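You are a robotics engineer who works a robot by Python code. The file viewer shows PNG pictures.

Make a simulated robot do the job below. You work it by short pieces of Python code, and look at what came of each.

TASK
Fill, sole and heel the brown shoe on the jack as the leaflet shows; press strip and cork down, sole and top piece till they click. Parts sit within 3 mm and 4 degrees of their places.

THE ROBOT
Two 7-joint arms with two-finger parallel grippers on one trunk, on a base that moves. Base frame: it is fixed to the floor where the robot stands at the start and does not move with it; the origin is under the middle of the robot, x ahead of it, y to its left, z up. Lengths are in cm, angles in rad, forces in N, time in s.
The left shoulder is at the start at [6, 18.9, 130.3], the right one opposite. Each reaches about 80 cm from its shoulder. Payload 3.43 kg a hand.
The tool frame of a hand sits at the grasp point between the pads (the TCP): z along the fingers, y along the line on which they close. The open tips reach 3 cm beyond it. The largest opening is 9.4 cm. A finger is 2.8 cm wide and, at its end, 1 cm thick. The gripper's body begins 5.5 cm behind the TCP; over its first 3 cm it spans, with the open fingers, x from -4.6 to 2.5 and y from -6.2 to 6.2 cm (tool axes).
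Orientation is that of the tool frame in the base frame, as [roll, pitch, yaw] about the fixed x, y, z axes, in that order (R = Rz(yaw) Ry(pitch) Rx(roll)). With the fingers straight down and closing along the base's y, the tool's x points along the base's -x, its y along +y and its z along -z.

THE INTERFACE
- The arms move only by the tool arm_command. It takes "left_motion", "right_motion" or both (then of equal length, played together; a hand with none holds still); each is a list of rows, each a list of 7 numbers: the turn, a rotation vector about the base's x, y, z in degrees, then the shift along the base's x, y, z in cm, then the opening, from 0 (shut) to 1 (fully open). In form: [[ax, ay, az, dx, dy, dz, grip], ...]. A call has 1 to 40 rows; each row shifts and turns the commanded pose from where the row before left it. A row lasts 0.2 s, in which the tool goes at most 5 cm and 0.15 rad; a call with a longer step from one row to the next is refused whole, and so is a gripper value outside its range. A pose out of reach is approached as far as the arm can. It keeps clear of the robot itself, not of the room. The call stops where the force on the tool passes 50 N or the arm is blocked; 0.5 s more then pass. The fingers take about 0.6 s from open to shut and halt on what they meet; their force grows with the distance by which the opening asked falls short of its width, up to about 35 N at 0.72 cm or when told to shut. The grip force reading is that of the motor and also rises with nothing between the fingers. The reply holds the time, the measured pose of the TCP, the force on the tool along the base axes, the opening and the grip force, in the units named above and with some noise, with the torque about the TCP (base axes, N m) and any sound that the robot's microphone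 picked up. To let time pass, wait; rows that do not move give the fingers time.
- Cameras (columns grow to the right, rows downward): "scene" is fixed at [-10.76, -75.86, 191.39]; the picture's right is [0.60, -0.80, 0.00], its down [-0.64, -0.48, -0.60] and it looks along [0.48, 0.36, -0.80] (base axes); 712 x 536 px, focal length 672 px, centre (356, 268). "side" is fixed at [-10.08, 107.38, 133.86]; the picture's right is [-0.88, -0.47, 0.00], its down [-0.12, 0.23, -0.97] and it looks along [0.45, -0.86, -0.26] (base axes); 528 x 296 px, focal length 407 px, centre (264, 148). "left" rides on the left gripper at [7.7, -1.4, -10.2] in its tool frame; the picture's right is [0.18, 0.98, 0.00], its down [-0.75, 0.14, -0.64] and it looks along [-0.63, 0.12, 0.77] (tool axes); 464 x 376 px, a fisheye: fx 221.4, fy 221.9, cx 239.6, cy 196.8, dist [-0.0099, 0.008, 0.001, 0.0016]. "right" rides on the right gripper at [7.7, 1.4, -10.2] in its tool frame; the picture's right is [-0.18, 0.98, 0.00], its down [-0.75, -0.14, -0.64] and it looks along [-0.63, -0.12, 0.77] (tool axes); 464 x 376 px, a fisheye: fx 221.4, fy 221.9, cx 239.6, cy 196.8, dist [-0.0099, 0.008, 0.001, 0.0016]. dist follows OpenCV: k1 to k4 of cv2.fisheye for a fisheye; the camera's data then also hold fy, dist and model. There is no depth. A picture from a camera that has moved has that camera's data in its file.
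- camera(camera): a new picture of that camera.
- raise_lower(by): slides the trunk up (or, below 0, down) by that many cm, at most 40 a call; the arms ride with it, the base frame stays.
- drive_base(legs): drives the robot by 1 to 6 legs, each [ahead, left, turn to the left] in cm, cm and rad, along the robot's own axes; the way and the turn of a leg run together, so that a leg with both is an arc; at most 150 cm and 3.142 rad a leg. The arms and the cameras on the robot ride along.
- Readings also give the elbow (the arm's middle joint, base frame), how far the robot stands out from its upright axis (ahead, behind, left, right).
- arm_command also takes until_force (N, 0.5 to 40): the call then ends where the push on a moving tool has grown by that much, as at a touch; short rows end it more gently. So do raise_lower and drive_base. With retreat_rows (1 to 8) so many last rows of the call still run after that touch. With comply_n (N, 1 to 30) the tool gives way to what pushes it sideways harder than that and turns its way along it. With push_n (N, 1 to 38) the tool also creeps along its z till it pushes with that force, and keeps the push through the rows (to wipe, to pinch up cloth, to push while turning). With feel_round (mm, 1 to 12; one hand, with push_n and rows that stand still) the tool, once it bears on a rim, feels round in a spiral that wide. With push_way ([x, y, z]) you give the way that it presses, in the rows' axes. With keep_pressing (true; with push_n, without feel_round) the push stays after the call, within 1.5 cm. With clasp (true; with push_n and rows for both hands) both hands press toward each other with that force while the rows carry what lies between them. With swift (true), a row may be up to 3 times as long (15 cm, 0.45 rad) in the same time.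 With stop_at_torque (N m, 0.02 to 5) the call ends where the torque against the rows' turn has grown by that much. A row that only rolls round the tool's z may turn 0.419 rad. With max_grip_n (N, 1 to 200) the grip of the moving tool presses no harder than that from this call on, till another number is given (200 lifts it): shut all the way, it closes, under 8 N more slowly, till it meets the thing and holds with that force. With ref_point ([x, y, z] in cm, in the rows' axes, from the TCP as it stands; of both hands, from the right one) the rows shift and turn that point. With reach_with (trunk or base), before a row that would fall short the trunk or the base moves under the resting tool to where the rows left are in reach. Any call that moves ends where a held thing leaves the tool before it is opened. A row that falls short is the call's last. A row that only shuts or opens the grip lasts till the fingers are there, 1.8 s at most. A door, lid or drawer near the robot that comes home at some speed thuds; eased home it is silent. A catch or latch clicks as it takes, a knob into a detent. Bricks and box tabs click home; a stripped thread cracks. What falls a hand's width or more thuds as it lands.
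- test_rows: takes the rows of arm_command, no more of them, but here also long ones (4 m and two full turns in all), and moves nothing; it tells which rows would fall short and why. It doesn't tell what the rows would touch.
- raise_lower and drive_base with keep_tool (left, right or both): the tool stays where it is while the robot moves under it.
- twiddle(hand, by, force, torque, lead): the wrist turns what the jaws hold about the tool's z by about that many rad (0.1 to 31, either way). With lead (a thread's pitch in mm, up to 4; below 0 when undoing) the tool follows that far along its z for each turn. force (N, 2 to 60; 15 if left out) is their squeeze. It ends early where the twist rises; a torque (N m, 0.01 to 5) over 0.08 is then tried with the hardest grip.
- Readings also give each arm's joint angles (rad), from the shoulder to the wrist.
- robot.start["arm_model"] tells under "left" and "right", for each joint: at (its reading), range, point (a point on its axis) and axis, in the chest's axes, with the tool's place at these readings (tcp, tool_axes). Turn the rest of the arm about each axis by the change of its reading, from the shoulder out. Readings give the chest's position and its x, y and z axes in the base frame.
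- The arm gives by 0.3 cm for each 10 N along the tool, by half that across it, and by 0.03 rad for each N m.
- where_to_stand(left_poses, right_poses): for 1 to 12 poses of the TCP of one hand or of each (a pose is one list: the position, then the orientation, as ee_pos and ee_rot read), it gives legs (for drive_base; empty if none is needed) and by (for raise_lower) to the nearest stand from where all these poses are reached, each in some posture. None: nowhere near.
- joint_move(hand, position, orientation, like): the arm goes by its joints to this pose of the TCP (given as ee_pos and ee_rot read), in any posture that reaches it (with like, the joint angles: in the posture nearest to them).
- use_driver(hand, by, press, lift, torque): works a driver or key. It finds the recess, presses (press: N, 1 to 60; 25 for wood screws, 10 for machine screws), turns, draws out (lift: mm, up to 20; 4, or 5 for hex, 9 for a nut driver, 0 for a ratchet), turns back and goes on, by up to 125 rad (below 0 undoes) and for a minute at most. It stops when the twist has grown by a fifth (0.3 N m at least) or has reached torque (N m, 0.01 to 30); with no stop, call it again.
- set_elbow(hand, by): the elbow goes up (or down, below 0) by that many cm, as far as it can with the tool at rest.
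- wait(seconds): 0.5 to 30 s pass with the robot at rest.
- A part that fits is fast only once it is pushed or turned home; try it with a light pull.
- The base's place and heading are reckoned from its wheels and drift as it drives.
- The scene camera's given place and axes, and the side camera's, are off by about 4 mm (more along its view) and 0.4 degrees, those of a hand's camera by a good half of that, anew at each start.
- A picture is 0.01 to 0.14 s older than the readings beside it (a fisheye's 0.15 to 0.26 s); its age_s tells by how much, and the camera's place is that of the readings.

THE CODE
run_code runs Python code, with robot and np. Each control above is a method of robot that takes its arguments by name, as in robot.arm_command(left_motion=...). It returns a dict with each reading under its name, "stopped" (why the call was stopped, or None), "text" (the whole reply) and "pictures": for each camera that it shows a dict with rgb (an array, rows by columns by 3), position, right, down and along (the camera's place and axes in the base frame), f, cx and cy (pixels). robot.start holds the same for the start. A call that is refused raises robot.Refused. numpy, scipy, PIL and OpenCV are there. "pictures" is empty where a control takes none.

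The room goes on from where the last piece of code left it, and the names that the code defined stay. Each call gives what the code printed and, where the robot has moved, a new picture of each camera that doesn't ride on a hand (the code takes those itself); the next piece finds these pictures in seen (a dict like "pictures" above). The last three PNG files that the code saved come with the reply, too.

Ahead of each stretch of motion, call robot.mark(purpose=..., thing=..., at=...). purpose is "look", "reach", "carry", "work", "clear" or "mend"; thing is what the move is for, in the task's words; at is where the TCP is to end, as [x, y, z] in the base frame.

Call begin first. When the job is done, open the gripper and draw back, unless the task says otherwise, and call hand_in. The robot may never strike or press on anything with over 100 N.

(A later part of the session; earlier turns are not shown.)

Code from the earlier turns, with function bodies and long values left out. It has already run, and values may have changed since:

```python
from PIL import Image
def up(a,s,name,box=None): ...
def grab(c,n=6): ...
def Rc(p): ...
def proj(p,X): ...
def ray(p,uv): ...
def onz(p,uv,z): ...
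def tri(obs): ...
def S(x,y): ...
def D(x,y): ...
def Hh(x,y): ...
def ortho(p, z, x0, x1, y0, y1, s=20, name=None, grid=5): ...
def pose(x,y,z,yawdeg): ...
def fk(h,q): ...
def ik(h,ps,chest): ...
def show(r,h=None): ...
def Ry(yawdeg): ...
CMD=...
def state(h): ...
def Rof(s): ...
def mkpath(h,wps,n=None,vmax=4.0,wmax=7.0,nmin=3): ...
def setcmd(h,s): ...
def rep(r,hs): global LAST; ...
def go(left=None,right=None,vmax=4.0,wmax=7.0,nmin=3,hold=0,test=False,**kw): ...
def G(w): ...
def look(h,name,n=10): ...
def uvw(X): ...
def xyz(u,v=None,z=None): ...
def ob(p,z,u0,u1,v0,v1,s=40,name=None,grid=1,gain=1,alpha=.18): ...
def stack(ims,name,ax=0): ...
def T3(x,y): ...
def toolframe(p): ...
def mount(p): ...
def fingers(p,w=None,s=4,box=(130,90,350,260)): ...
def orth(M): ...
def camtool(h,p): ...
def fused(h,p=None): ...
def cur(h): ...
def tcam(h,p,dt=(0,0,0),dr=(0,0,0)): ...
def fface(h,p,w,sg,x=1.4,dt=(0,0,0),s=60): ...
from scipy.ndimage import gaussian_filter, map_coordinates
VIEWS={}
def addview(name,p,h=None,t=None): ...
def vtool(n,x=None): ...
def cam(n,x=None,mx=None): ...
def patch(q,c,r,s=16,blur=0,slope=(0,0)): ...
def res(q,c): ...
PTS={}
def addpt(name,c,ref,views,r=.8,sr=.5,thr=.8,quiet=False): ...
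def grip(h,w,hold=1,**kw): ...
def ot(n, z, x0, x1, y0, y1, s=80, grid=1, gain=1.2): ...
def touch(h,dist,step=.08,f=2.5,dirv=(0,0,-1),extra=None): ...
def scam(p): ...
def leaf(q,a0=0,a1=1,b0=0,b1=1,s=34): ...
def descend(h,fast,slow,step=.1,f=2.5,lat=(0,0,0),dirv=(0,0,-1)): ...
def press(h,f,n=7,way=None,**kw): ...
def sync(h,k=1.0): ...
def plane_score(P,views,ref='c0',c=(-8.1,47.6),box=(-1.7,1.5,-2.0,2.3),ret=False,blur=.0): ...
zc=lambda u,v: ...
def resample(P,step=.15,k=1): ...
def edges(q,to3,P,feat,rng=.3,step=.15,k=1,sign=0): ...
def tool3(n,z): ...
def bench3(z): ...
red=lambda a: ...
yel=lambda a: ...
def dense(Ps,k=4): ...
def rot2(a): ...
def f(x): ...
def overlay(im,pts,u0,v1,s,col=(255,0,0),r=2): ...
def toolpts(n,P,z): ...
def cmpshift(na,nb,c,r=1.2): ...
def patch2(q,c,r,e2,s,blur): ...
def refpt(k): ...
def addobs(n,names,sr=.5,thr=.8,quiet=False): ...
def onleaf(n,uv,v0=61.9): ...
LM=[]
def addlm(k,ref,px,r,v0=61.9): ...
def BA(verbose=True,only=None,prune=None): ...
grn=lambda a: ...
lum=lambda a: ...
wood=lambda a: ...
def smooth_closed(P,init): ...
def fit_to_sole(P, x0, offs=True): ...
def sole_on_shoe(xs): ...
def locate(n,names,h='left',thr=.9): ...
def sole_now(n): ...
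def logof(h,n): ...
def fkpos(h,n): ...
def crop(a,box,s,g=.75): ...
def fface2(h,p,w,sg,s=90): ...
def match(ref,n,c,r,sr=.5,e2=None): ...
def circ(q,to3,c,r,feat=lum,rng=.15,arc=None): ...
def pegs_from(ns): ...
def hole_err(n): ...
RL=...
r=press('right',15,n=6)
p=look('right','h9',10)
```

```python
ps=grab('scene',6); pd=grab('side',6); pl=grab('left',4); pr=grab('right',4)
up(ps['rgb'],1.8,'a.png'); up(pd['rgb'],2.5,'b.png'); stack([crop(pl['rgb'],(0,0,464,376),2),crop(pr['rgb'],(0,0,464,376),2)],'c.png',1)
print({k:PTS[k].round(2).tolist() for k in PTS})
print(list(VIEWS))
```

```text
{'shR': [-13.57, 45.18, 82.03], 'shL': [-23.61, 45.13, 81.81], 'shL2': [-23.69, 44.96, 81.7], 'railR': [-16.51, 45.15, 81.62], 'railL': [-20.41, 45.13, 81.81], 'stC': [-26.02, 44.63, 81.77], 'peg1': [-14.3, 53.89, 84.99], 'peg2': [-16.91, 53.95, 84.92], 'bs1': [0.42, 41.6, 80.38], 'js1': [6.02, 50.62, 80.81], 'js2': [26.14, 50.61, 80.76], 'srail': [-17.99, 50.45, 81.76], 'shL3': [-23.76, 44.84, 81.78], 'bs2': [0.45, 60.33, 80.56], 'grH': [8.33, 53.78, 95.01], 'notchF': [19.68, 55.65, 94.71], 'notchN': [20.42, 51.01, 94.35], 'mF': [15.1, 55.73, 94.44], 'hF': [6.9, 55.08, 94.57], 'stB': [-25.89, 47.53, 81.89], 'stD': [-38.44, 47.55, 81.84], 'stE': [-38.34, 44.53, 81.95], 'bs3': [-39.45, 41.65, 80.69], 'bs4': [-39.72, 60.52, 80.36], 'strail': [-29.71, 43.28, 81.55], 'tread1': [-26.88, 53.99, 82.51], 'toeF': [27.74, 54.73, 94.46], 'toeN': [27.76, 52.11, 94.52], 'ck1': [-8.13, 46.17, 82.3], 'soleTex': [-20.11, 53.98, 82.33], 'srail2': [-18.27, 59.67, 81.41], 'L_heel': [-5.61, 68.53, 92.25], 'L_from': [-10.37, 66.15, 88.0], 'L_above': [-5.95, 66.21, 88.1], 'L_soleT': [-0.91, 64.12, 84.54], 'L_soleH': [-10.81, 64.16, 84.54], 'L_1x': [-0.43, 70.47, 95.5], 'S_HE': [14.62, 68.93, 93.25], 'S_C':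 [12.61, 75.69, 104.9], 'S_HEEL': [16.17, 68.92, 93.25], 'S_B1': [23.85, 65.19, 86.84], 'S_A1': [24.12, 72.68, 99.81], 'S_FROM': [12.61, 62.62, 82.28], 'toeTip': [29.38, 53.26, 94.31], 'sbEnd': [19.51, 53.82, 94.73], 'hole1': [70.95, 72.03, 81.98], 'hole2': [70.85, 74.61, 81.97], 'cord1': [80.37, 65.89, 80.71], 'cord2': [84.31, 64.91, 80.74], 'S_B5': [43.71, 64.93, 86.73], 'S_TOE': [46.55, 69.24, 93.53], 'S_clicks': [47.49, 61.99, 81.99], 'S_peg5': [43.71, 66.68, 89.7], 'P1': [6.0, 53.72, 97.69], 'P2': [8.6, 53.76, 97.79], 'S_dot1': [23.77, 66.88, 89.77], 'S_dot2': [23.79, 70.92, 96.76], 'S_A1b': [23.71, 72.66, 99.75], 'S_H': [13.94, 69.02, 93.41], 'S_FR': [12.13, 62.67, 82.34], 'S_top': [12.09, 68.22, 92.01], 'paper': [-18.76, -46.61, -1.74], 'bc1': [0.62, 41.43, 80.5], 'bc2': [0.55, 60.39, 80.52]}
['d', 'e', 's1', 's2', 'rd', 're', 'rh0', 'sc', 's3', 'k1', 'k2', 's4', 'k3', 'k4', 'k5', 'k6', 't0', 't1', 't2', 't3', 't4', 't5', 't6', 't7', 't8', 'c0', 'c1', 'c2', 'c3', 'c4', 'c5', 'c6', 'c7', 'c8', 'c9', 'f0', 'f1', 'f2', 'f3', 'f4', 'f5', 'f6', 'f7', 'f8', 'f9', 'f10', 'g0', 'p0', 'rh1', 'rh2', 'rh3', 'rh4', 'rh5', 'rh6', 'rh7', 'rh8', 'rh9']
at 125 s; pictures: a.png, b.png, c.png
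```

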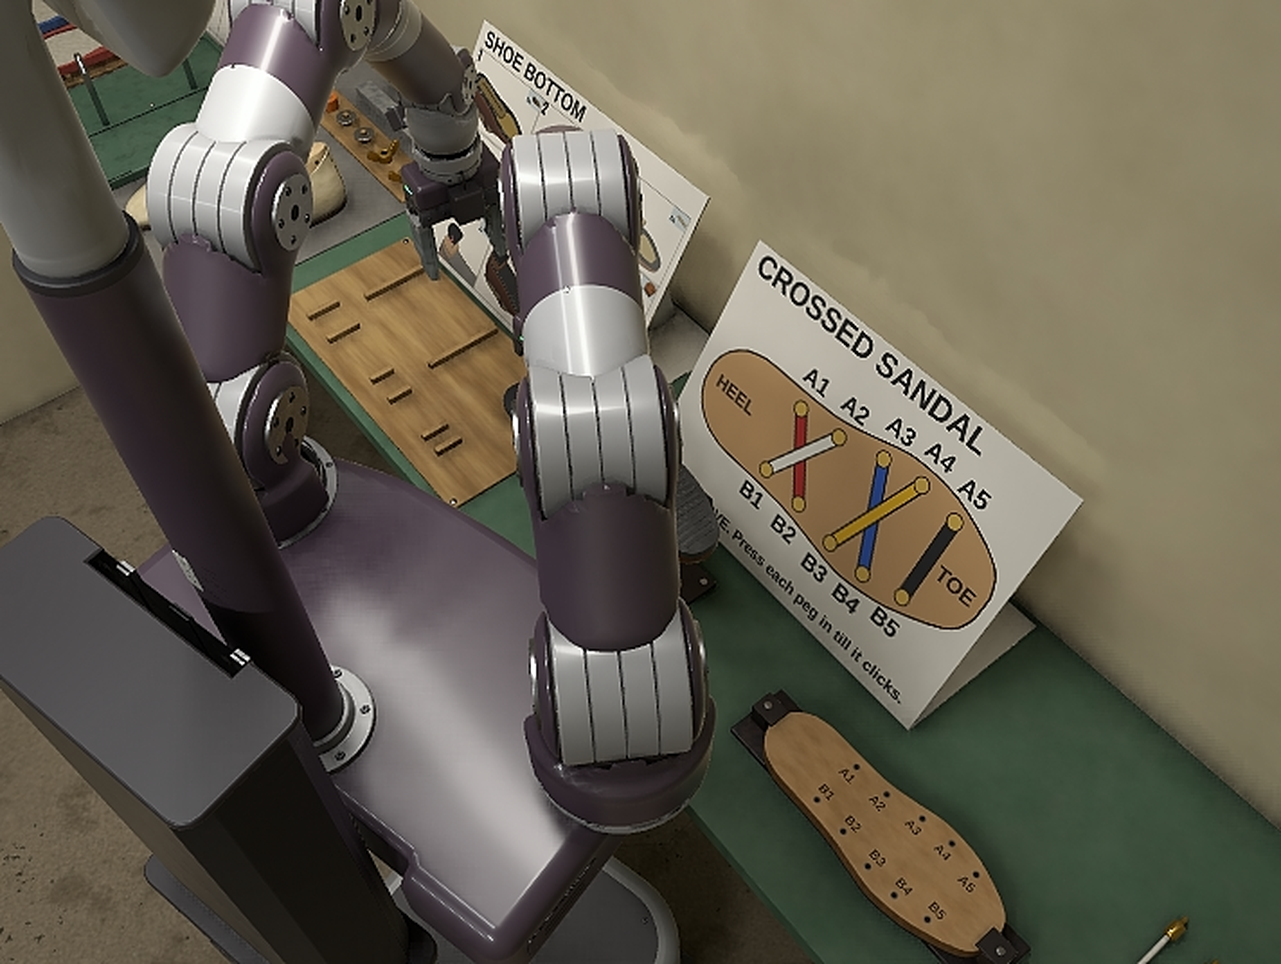

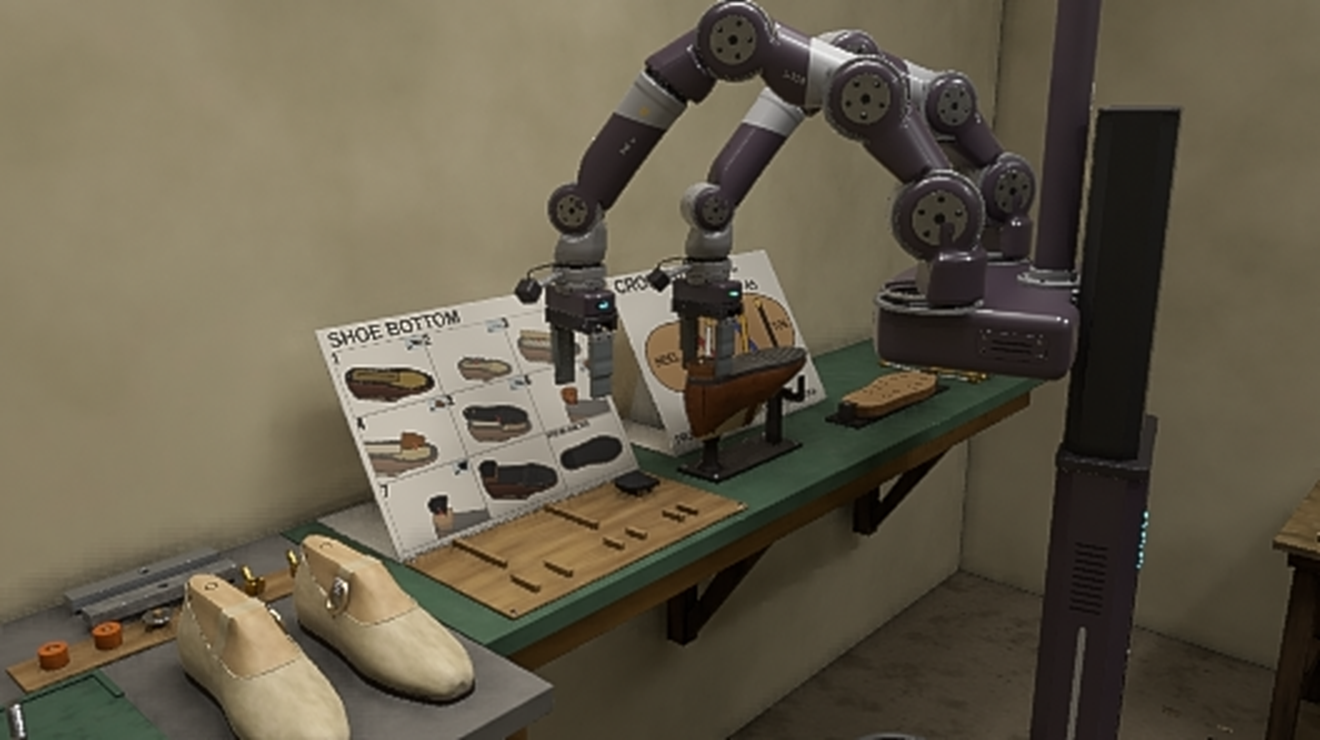

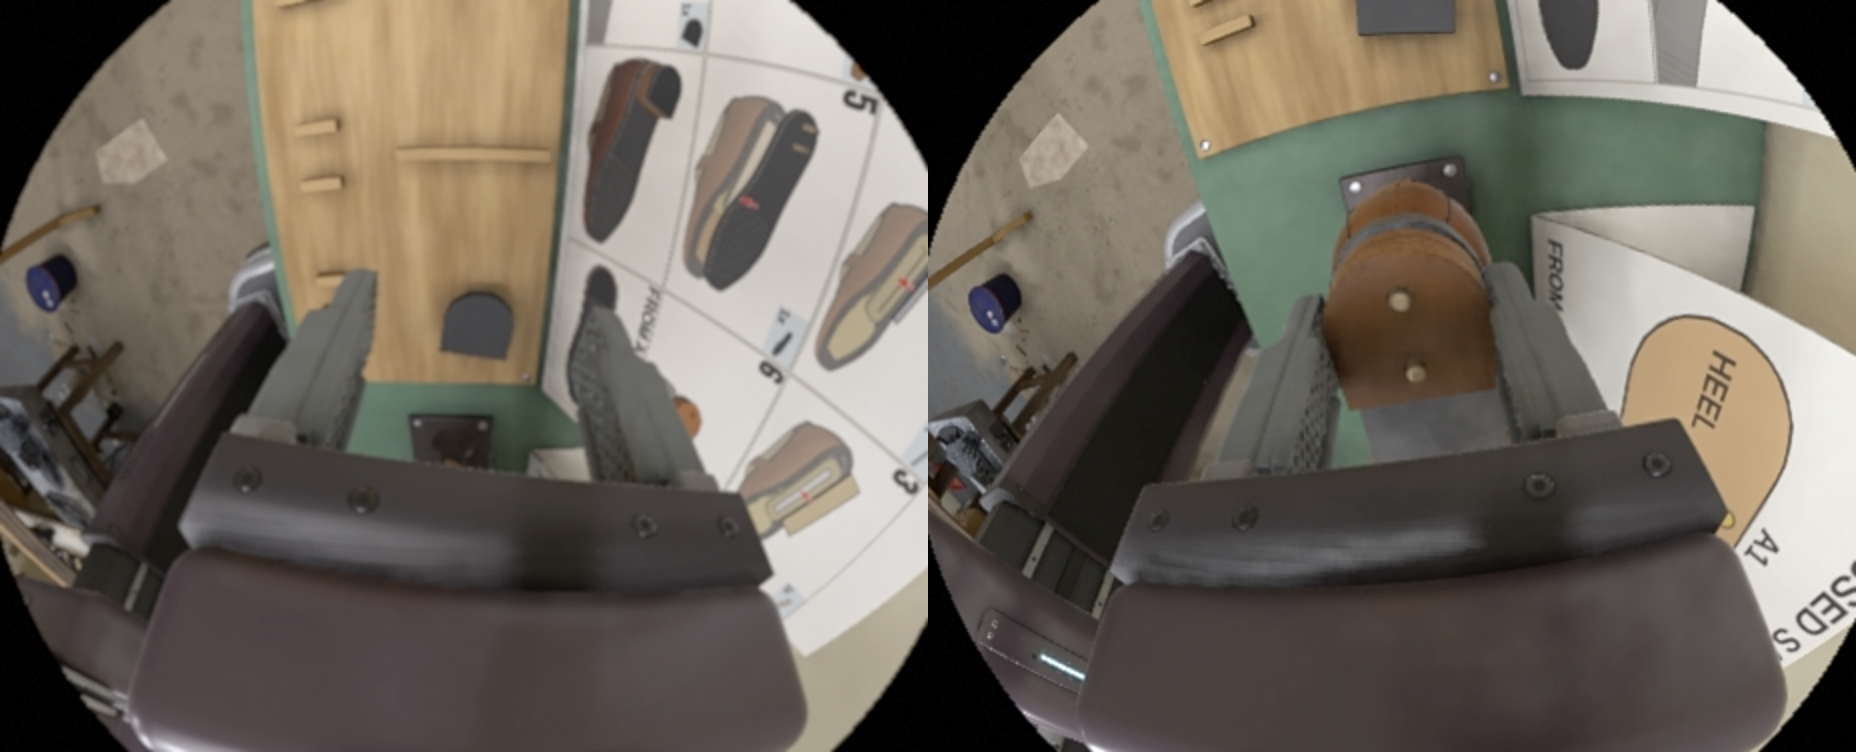

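```python
robot.mark(purpose='clear',thing='heel block',at=xyz(7.6,53.8,103.0).round(1).tolist())
g0=CMD['right']['g']; g1=G(7.0)
rows=[[0,0,0,0,0,.35,g0],[0,0,0,0,0,0,g1],[0,0,0,0,0,.1,g1]]+[[0,0,0,0,0,d,g1] for d in (.6,1.2,1.4,.9,.3)]+[[0,0,0,0,0,0,g1]]*2
r=robot.arm_command(right_motion=rows); CMD['right']['g']=g1
CMD['right']['p']=CMD['right']['p']+np.array([0,0,4.85-.55]); rep(r,['right']); sync('right')
p=look('right','rh10',10); addview('rh10',p,'right'); locate('rh10',RL,'right',.85)
up(crop(p['rgb'],(120,0,400,260),4),1,'a.png')
pd2=grab('side',10); stack([crop(pd['rgb'],(260,115,340,185),10),crop(pd2['rgb'],(260,115,340,185),10)],'b.png',1)
```

```text
t 127.6 stopped None
  right pos [50.26, -20.78, 102.99] cmd [ 50.27 -20.66 103.14] roterr [ 0.27  0.14 -0.13] F [-0.5, 0.1, -0.2] T [0.01, 0.01, 0.01] w 7.0 gf 0.0 q [-0.763, 0.614, 0.278, 1.492, 0.007, 0.754, 2.585]
  >> right joints allow a turn about the tool's z of: [0.349, -5.585]
rh10 S_HE:0.98 S_HEEL:0.96 S_FROM:0.90 S_A1b:0.87 S_H:0.99 S_FR:0.96 S_top:0.99 paper:0.99 bc1:0.99 bc2:0.98 L_soleT:0.99
rh10 TCP [  7.77  53.85 102.97] yaw 75.64 zaxis [-0.0048 -0.0026 -1.    ] res [0.1 0.1 0.3 0.2 0.1 0.2 0.1 0.1 0.  0.1 0.4] corr [ 0.02 -0.04 -0.05  0.04 -0.04 -0.06] cmd [  7.74  53.82 103.03]
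at 128 s; pictures: scene, side, a.png, b.png
```

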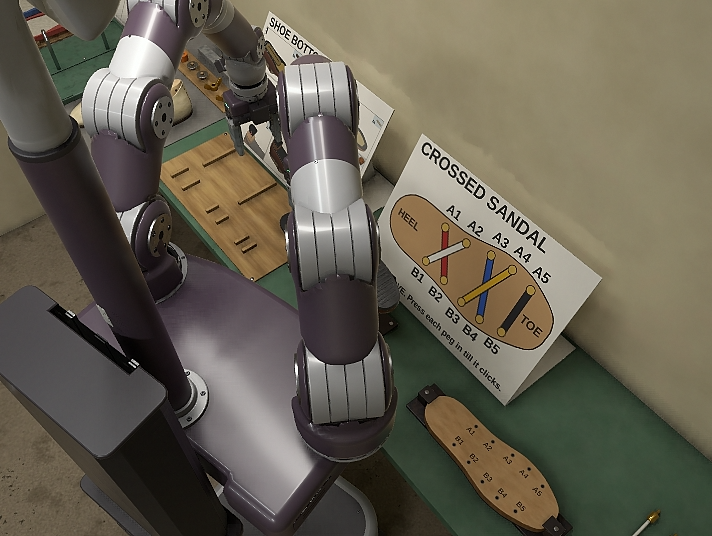

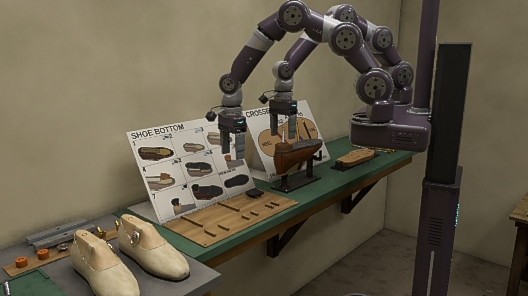

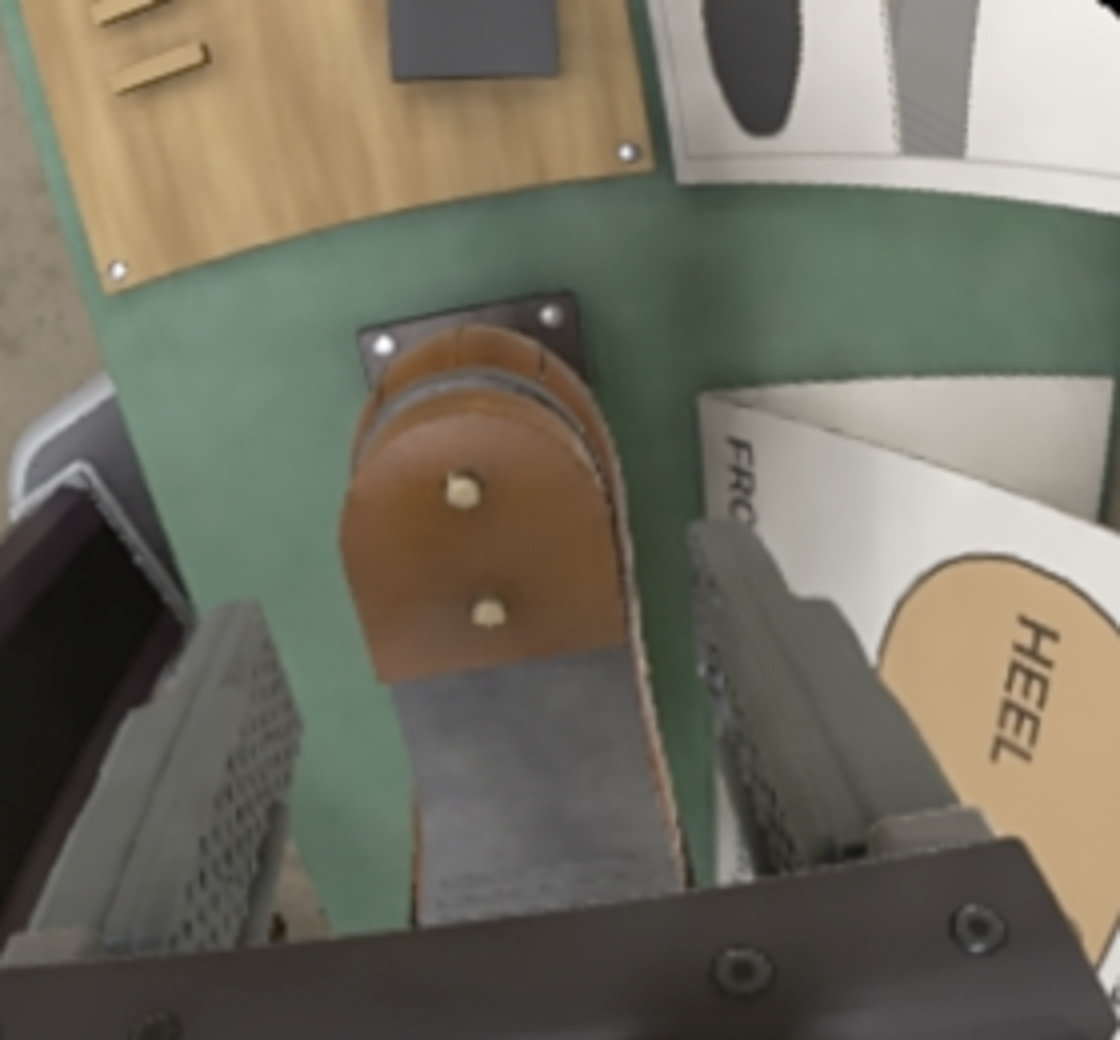

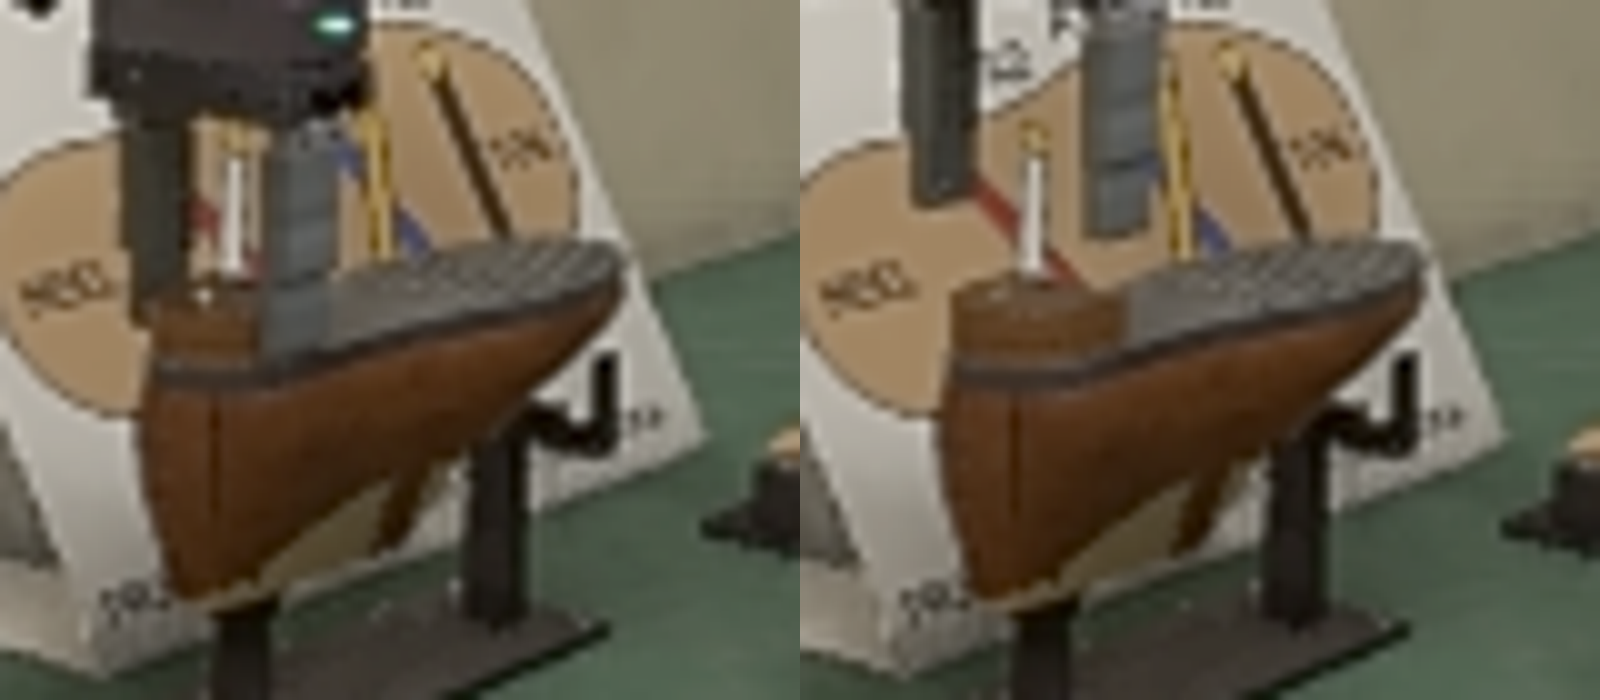

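```python
ims=[ob(cam('rh10'),97.45,3,12,49.5,58,90,gain=1.2), ob(cam('rh10'),97.8,3,12,49.5,58,90,gain=1.2)]
stack(ims,'a.png',1)
p=look('left','p1',10) if False else None
ims=[ob(cam(n),82.25,-10,-1,51.5,60,60,gain=1.4) for n in ['p0','f5','k1']]
stack(ims,'b.png',1)
print({n:uvw(vtool(n)[0]).round(1).tolist() for n in VIEWS if VIEWS[n]['h']})
```

```text
{'d': [-11.4, 36.5, 124.0], 'e': [-11.5, 36.5, 113.9], 's1': [-18.2, 45.0, 94.0], 's2': [-19.4, 45.4, 86.9], 'rd': [36.1, 54.1, 124.4], 're': [36.1, 54.1, 114.3], 'rh0': [69.5, 68.1, 101.2], 's3': [-18.3, 45.1, 84.8], 'k1': [5.0, 52.2, 104.2], 'k2': [13.3, 53.8, 101.0], 's4': [-18.4, 45.1, 84.5], 'k3': [13.4, 53.8, 98.3], 'k4': [13.4, 53.8, 97.7], 'k5': [13.5, 53.8, 97.7], 'k6': [12.1, 53.9, 101.7], 't0': [-30.0, 46.1, 98.0], 't1': [-31.9, 45.9, 87.9], 't2': [-32.2, 45.8, 84.6], 't3': [-32.2, 46.2, 84.5], 't4': [13.2, 53.8, 99.9], 't5': [12.9, 53.8, 97.7], 't6': [13.1, 53.8, 97.6], 't7': [13.2, 53.8, 98.9], 't8': [11.6, 53.7, 101.5], 'c0': [-8.1, 51.6, 93.8], 'c1': [-8.0, 50.5, 86.4], 'c2': [-8.0, 49.8, 83.8], 'c3': [-8.1, 49.8, 84.0], 'c4': [16.6, 53.4, 103.0], 'c5': [22.7, 53.3, 98.5], 'c6': [22.6, 53.6, 97.4], 'c7': [22.6, 53.5, 97.5], 'c8': [22.6, 53.3, 97.5], 'c9': [24.0, 53.6, 99.1], 'f0': [19.7, 53.4, 105.5], 'f1': [-22.6, 53.6, 99.2], 'f2': [-21.8, 54.0, 87.3], 'f3': [-21.6, 53.8, 84.6], 'f4': [-21.4, 54.0, 88.2], 'f5': [7.5, 49.7, 103.2], 'f6': [13.3, 53.6, 98.9], 'f7': [13.3, 53.9, 98.2], 'f8': [13.3, 53.8, 97.4], 'f9': [13.3, 53.8, 97.3], 'f10': [13.3, 53.7, 97.7], 'g0': [11.6, 53.7, 104.3], 'p0': [-14.9, 56.0, 100.5], 'rh1': [70.9, 73.3, 89.7], 'rh2': [70.9, 73.7, 83.5], 'rh3': [70.8, 73.6, 83.4], 'rh4': [14.2, 53.7, 104.5], 'rh5': [12.2, 53.8, 102.3], 'rh6': [7.7, 53.8, 101.4], 'rh7': [7.6, 53.8, 100.3],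 'rh8': [7.7, 53.8, 98.8], 'rh9': [7.6, 53.8, 98.8], 'rh10': [7.8, 53.9, 103.0]}
at 128 s; pictures: a.png, b.png
```

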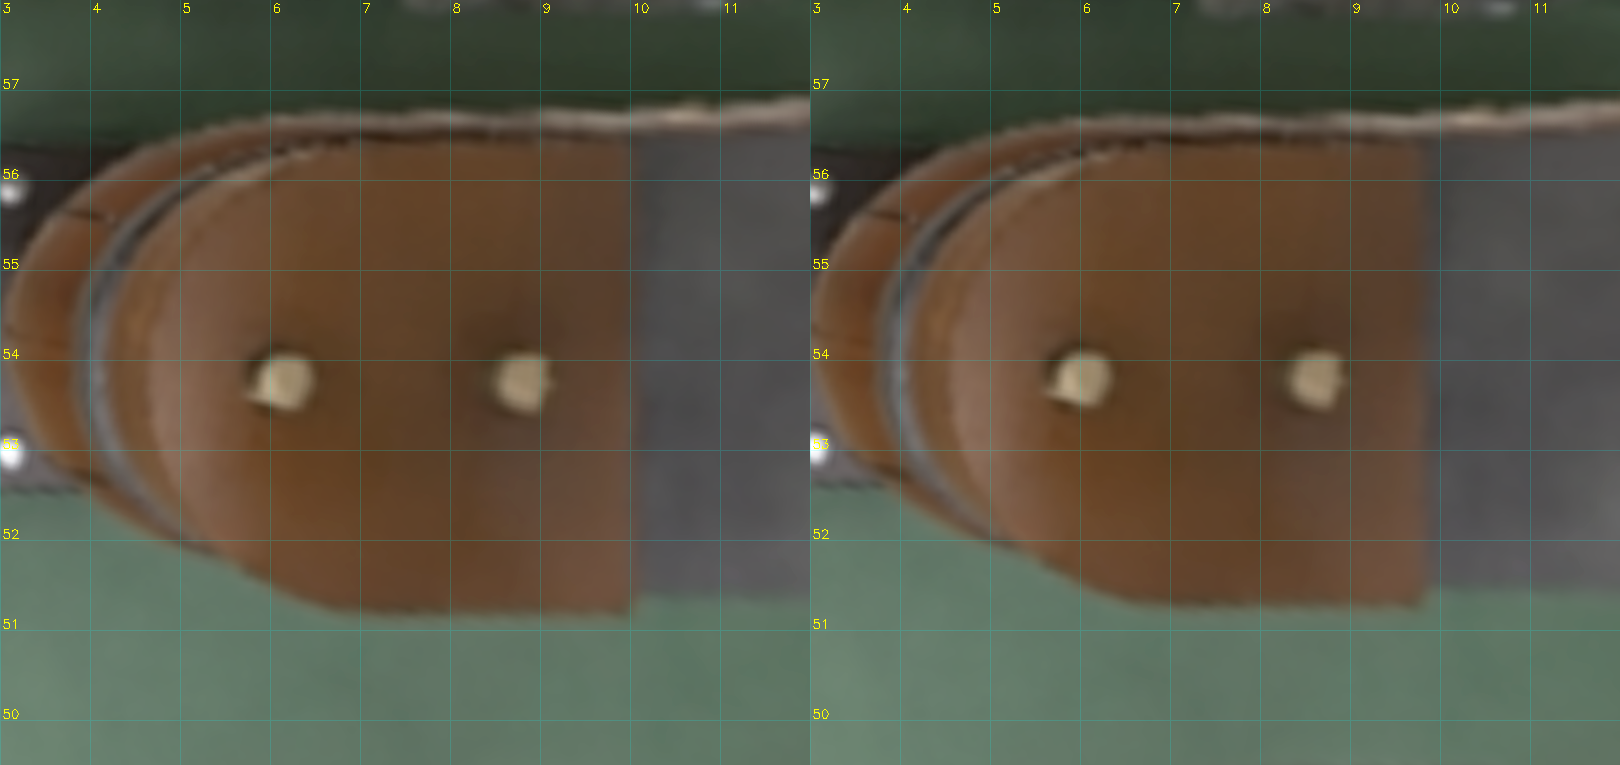

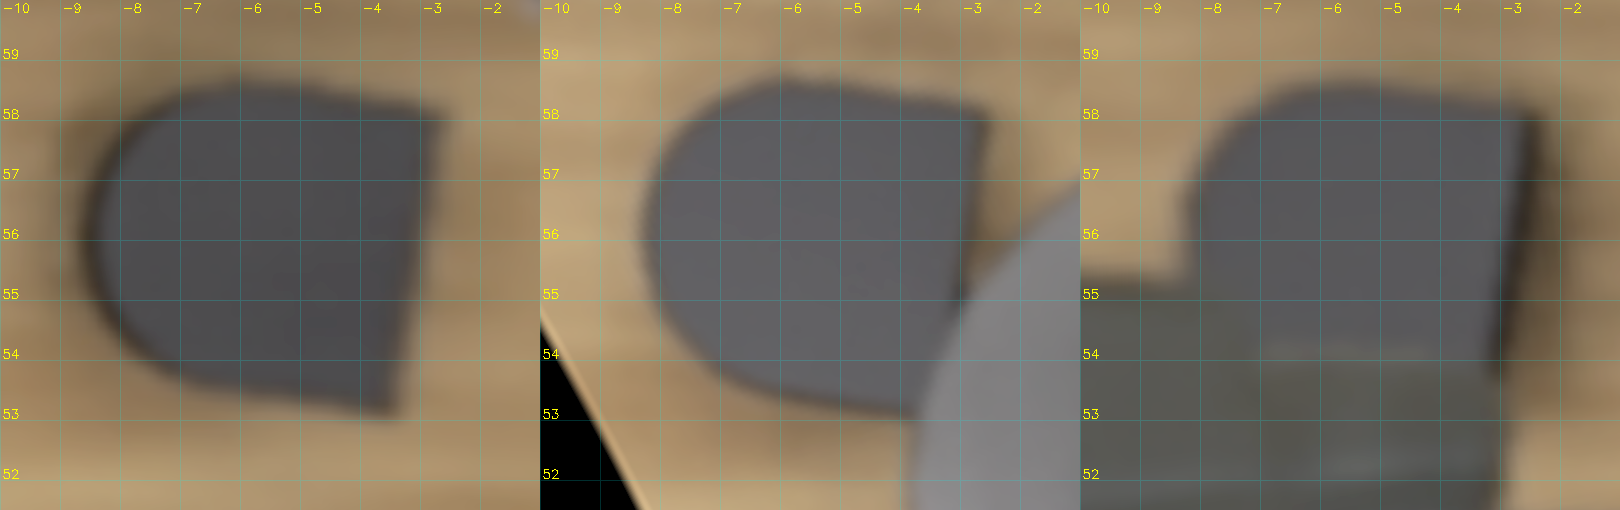

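```python
L=[dict(p=xyz(-9.0,55.9,94.5),yaw=66.4,g=G(7.0)),dict(p=xyz(-5.4,55.85,88.0),yaw=66.4,g=G(7.0))]
R_=[dict(p=xyz(18,53.5,105.5),yaw=75.6,g=G(7.0)),dict(p=xyz(50,52,107),yaw=75.6,g=G(7.0))]
PP=go(left=L,right=R_,hold=2,test=True)
for a,b in zip(PP['left'][1],PP['right'][1]): print(uvw(a['p'] if isinstance(a,dict) else a[:3]).round(1),uvw(b['p'] if isinstance(b,dict) else b[:3]).round(1))
```

```text
12 rows every row is in reach
[-15.   56.  100.5] [  7.7  53.8 103. ]
[-14.7  56.  100.2] [  8.8  53.8 103.3]
[-13.8  56.   99.5] [ 11.7  53.7 104.2]
[-12.5  56.   98.5] [ 15.9  53.6 105.2]
[-11.4  55.9  97.3] [ 20.1  53.4 105.7]
[-10.3  55.9  96.1] [ 24.4  53.3 106. ]
[-9.3 55.9 94.9] [ 28.6  53.1 106.3]
[-8.4 55.9 93.6] [ 32.9  52.9 106.6]
[-7.5 55.9 92.3] [ 37.2  52.7 106.7]
[-6.7 55.9 90.9] [ 41.6  52.5 106.9]
[-6.  55.9 89.4] [ 45.8  52.2 107. ]
[-5.6 55.9 88.4] [ 48.9  52.1 107. ]
[-5.4 55.8 88. ] [ 50.  52. 107.]
at 128 s; pictures: scene, side
```

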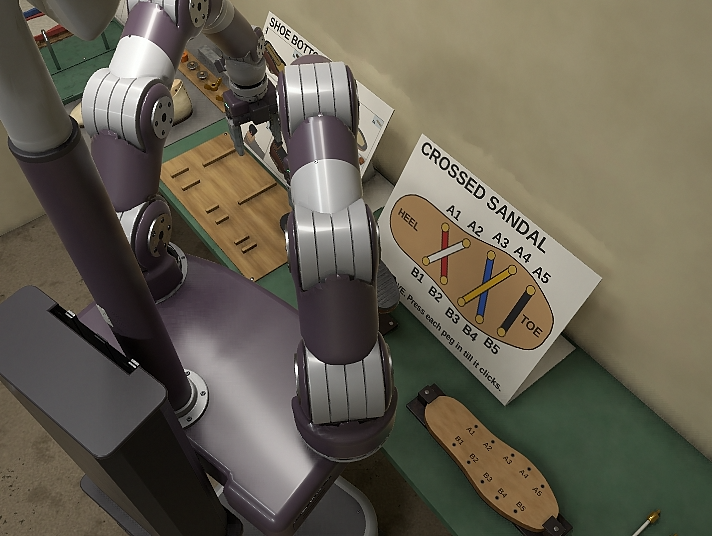

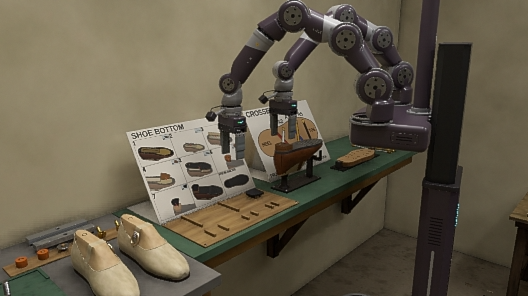

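```python
robot.mark(purpose='reach',thing='top piece',at=xyz(-5.4,55.85,84.75).round(1).tolist())
r=go(left=L,right=R_,hold=2)
p=look('left','p1',12); addview('p1',p,'left'); locate('p1',LM+['bs1','bs2','bc1','bc2','paper'],'left',.85)
up(crop(p['rgb'],(100,20,380,280),4),1,'a.png')
stack([ot('p1',vtool('p1')[0][2]-82.25,-4,4.5,-4,4,90,gain=1.5),ob(cam('p1'),82.25,-10,-1,52,60,90,gain=1.5)],'b.png',1)
```

```text
t 130.5 stopped None
  left pos [55.37, -8.55, 87.97] cmd [55.45 -8.56 88.  ] roterr [-0.17  0.18  0.06] F [0.9, -0.2, 0.7] T [-0.01, -0.01, 0.01] w 7.09 gf 0.1 q [0.148, 0.75, 0.536, 1.569, 0.005, 0.288, -2.143]
  right pos [38.11, -61.28, 107.06] cmd [ 38.04 -61.29 107.  ] roterr [0.29 0.2  0.03] F [0.7, -0.8, -0.4] T [0.01, 0.03, -0.01] w 7.0 gf 0.0 q [0.431, -0.12, 0.473, 2.327, 0.012, 0.468, 1.386]
  >> left joints allow a turn about the tool's z of: [0.873, -5.061]
  >> right joints allow a turn about the tool's z of: [1.571, -4.363]
p1 L_from:0.97 L_above:0.97 L_soleH:0.99 L_1x:0.98 bs1:0.87
p1 TCP [-5.34 55.76 87.84] yaw 66.45 zaxis [ 0.0014 -0.0018 -1.    ] res [0.7 0.4 0.1 0.1 1.2] corr [ 0.02 -0.07 -0.09  0.   -0.02 -0.02] cmd [-5.4  55.85 88.  ]
at 131 s; pictures: scene, side, a.png, b.png
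```

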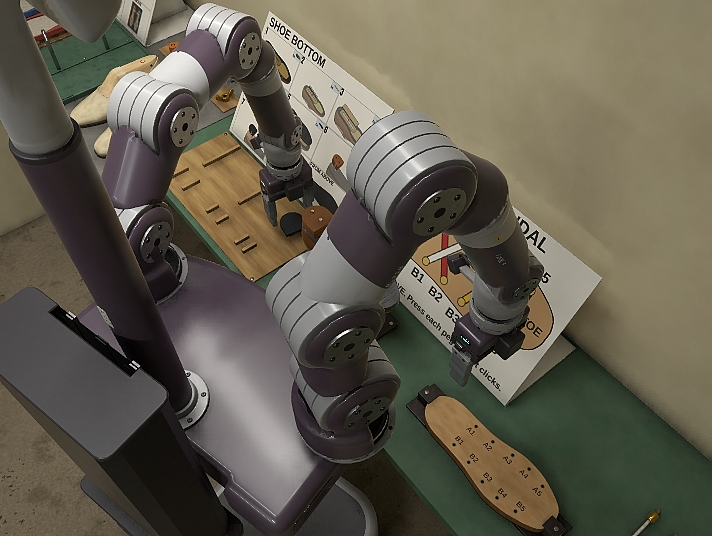

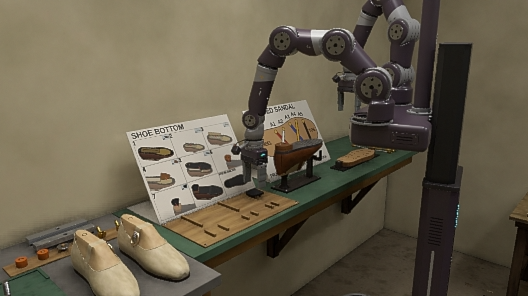

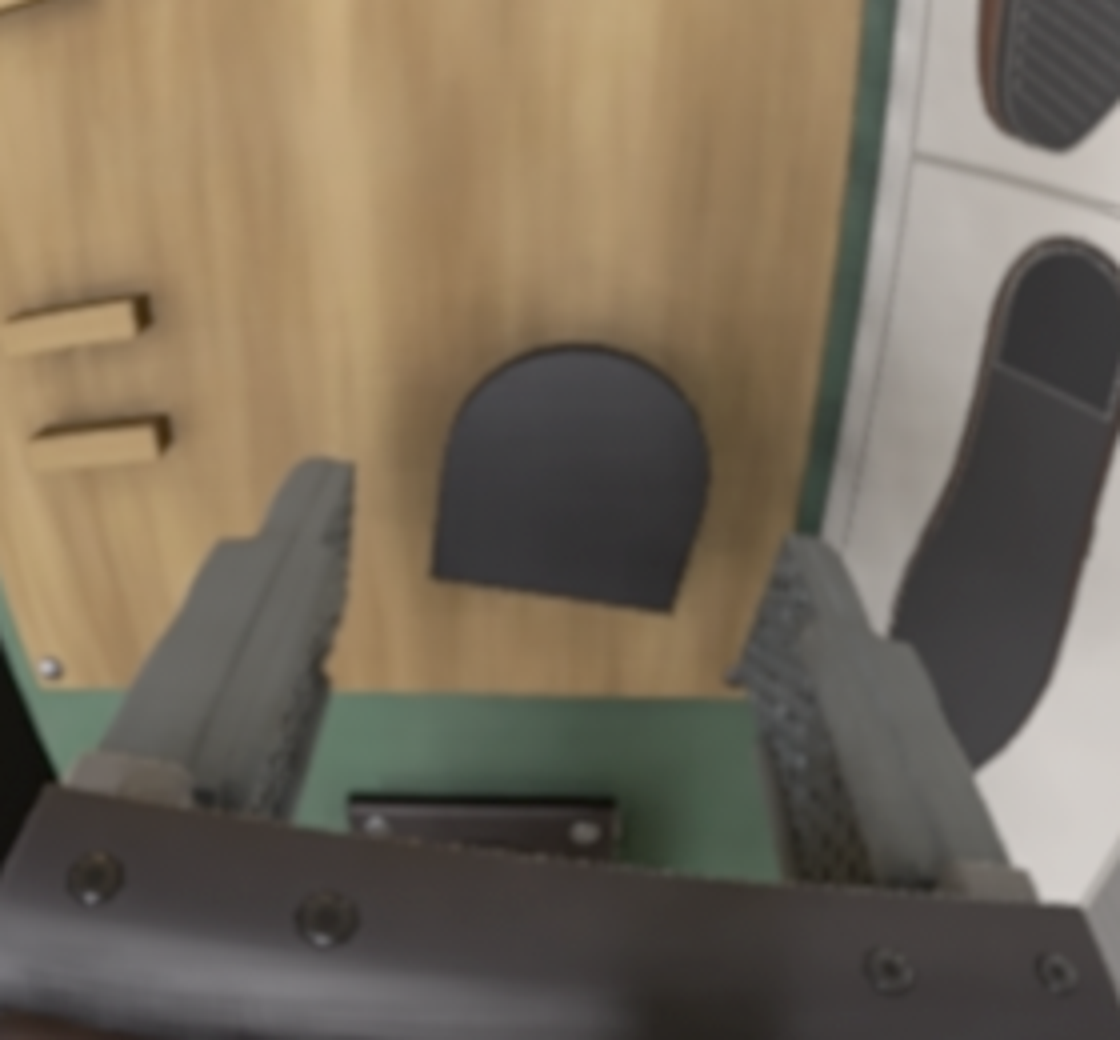

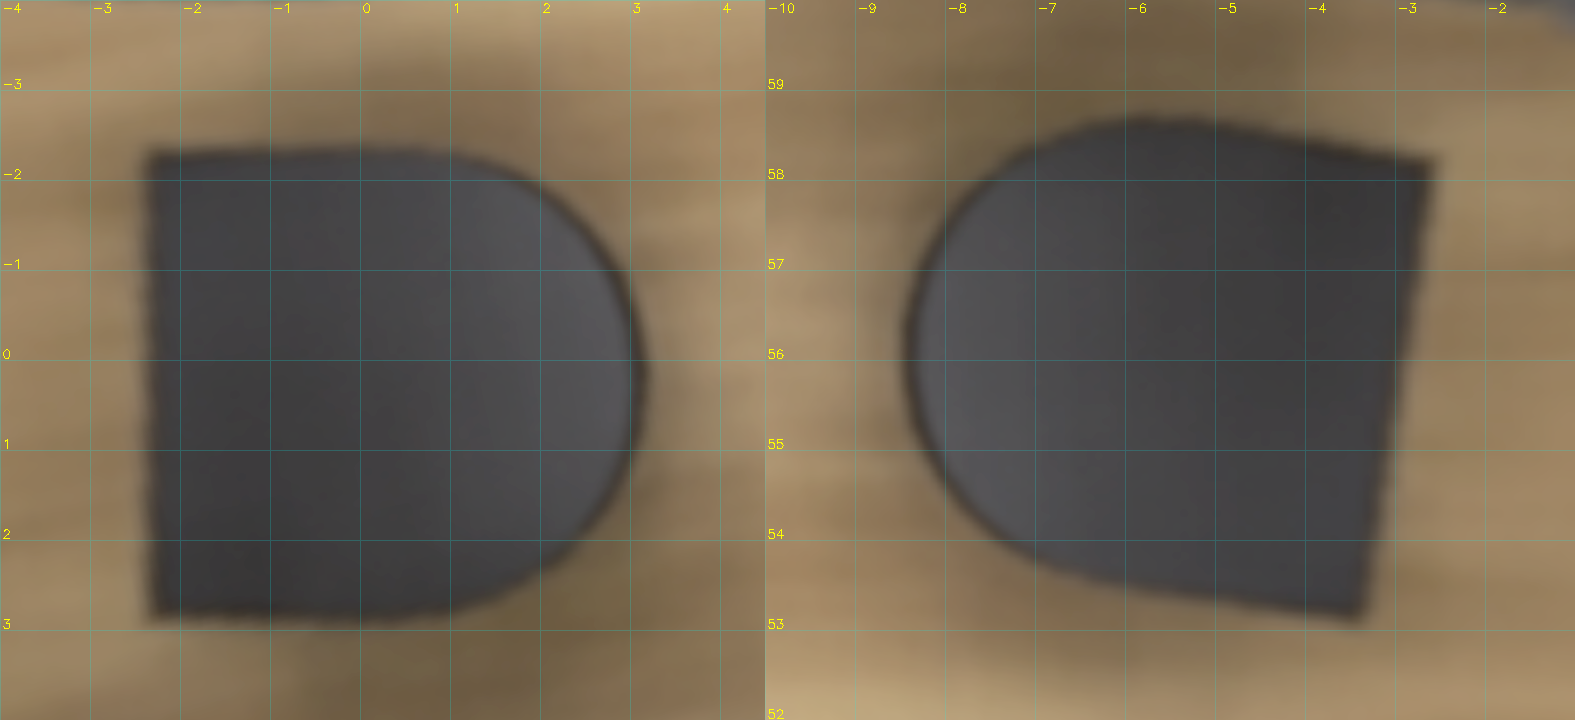

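```python
import matplotlib
matplotlib.use('Agg')
import matplotlib.pyplot as plt
a=np.radians(-9.0); ax_=np.array([np.cos(a),np.sin(a)]); ay_=np.array([-ax_[1],ax_[0]]); c0=np.array([-5.35,56.02])
fig,axs=plt.subplots(2,2,figsize=(16,11)); 
res={}
for n in ['p0','p1','f5','k1','rh6','rh10','rh5','rh4']:
    q=cam(n); C=uvw(q['position']); 
    for j,(s0,s1,offs) in enumerate([(-3.8,-2.2,np.linspace(-.3,.3,7)),(1.6,3.2,np.linspace(0.2,2.0,19))]):
        ss=np.arange(s0,s1,.01); P=c0+ss[None,:,None]*ax_+offs[:,None,None]*ay_
        uv=proj(q,xyz(P[...,0],P[...,1],np.full(P.shape[:2],82.25)))
        if uv[...,1].min()<0 or uv[...,1].max()>375: continue
        I=np.stack([map_coordinates(q['rgb'][...,k].astype(float),[uv[...,1],uv[...,0]],order=3) for k in range(3)],-1).mean(0)
        slope=((C[:2]-c0)@ax_-ss.mean())/(C[2]-82.25)
        axs[0,j].plot(ss,I[:,0],label='%s slope %.2f'%(n,slope)); axs[1,j].plot(ss,I[:,2],label=n)
for x in axs.ravel(): x.grid(); x.legend()
plt.tight_layout(); plt.savefig('a.png',dpi=90)
```

```text
Traceback (most recent call last):
  File "code94", line 1, in <module>
    import matplotlib
ModuleNotFoundError: No module named 'matplotlib'
at 131 s; pictures: none, as the robot has not moved
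```

```python
from scipy.signal import find_peaks
a=np.radians(-9.0); ax_=np.array([np.cos(a),np.sin(a)]); ay_=np.array([-ax_[1],ax_[0]]); c0=np.array([-5.35,56.02])
strips=[]
for n in ['p0','p1','f5','k1','rh6','rh10','rh5','rh4']:
    q=cam(n); C=uvw(q['position']); 
    for j,(s0,s1,offs) in enumerate([(-3.8,-2.2,np.linspace(-.3,.3,7)),(1.6,3.2,np.linspace(0.2,2.0,19))]):
        ss=np.arange(s0,s1,.01); P=c0+ss[None,:,None]*ax_+offs[:,None,None]*ay_
        uv=proj(q,xyz(P[...,0],P[...,1],np.full(P.shape[:2],82.25)))
        if uv[...,1].min()<0 or uv[...,1].max()>375: continue
        I=np.stack([map_coordinates(q['rgb'][...,k].astype(float),[uv[...,1],uv[...,0]],order=3) for k in range(3)],-1).mean(0)
        slope=((C[:2]-c0)@ax_-ss.mean())/(C[2]-82.25)
        out=[]
        for nm,F in (('R',I[:,0]),('B',I[:,2]),('R-B',I[:,0]-I[:,2])):
            g=np.gradient(gaussian_filter(F,2)); pk,_=find_peaks(np.abs(g),height=.25*np.abs(g).max())
            out.append(nm+':'+' '.join('%.2f(%+.1f)'%(ss[i],g[i]) for i in pk))
        print(n,'round' if j==0 else 'flat','slope %.3f'%slope,' | '.join(out))
```

```text
p0 round slope -0.494 R:-3.74(-0.5) -3.31(-1.5) -2.94(+0.6) | B:-3.32(-0.8) -2.96(+0.9) | R-B:-3.29(-0.7)
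p0 flat slope -0.684 R:2.41(+1.4) | B:1.99(-0.2) 2.41(+0.5) | R-B:2.41(+0.9)
p1 round slope -0.292 R:-3.14(-3.2) -2.93(+1.1) | B:-3.14(-1.9) -2.94(+1.7) | R-B:-3.58(-0.3) -3.10(-1.3)
p1 flat slope -0.635 R:2.45(+2.8) | B:2.46(+1.3) | R-B:2.45(+1.5)
f5 round slope 0.315 R:-2.98(-2.5) | B:-2.99(-1.2) -2.68(+0.3) | R-B:-2.96(-1.3)
f5 flat slope 0.141 R:2.56(+1.2) | B:2.31(-0.7) 2.59(+0.4) 3.15(+0.4) | R-B:2.47(+0.9)
k1 round slope 0.660 R:-2.98(-1.7) | B:-2.98(-0.8) -2.54(+0.3) | R-B:-2.97(-0.9)
k1 flat slope 0.492 R:2.41(-0.9) 2.81(+1.0) | B:2.43(-1.2) 2.82(+0.5) | R-B:2.72(+0.5)
rh6 flat slope 0.115 R:2.34(-0.7) 2.60(+1.9) | B:2.36(-1.4) 2.61(+0.9) | R-B:2.53(+1.1)
rh10 flat slope 0.110 R:2.60(+2.1) | B:2.36(-1.1) 2.61(+1.2) 2.80(-0.3) | R-B:2.50(+1.1)
at 131 s; pictures: none, as the robot has not moved
```

```python
robot.mark(purpose='reach',thing='top piece',at=xyz(-5.36,56.1,84.8).round(1).tolist())
r=go(left=[dict(p=xyz(-5.37,56.10,84.82),yaw=66.6,g=G(6.2))],vmax=1.2,hold=2)
p=look('left','p2',12); addview('p2',p,'left'); locate('p2',LM+['bs1','bs2','bc1','bc2','paper'],'left',.85)
up(crop(p['rgb'],(100,20,380,280),4),1,'a.png')
stack([ot('p2',vtool('p2')[0][2]-82.26,-4,4.5,-4,4,90,gain=1.5),ob(cam('p2'),82.26,-10,-1,52,60,90,gain=1.5)],'b.png',1)
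```

```text
t 132.4 stopped None
  left pos [55.51, -8.73, 84.89] cmd [55.69 -8.65 84.82] roterr [ 0.05  0.39 -0.08] F [0.0, -1.0, -0.1] T [0.02, 0.0, 0.01] w 6.17 gf 0.0 q [0.145, 0.845, 0.541, 1.499, -0.005, 0.26, -2.128]
  >> left joints allow a turn about the tool's z of: [0.873, -5.061]
p2 L_above:0.97 L_soleH:0.99
p2 TCP [-5.43 56.   84.79] yaw 66.51 zaxis [-3.0e-04 -6.6e-03 -1.0e+00] res [0.2 0.2] corr [ 0.04  0.03 -0.06  0.02  0.01 -0.01] cmd [-5.37 56.1  84.82]
at 132 s; pictures: scene, side, a.png, b.png
```

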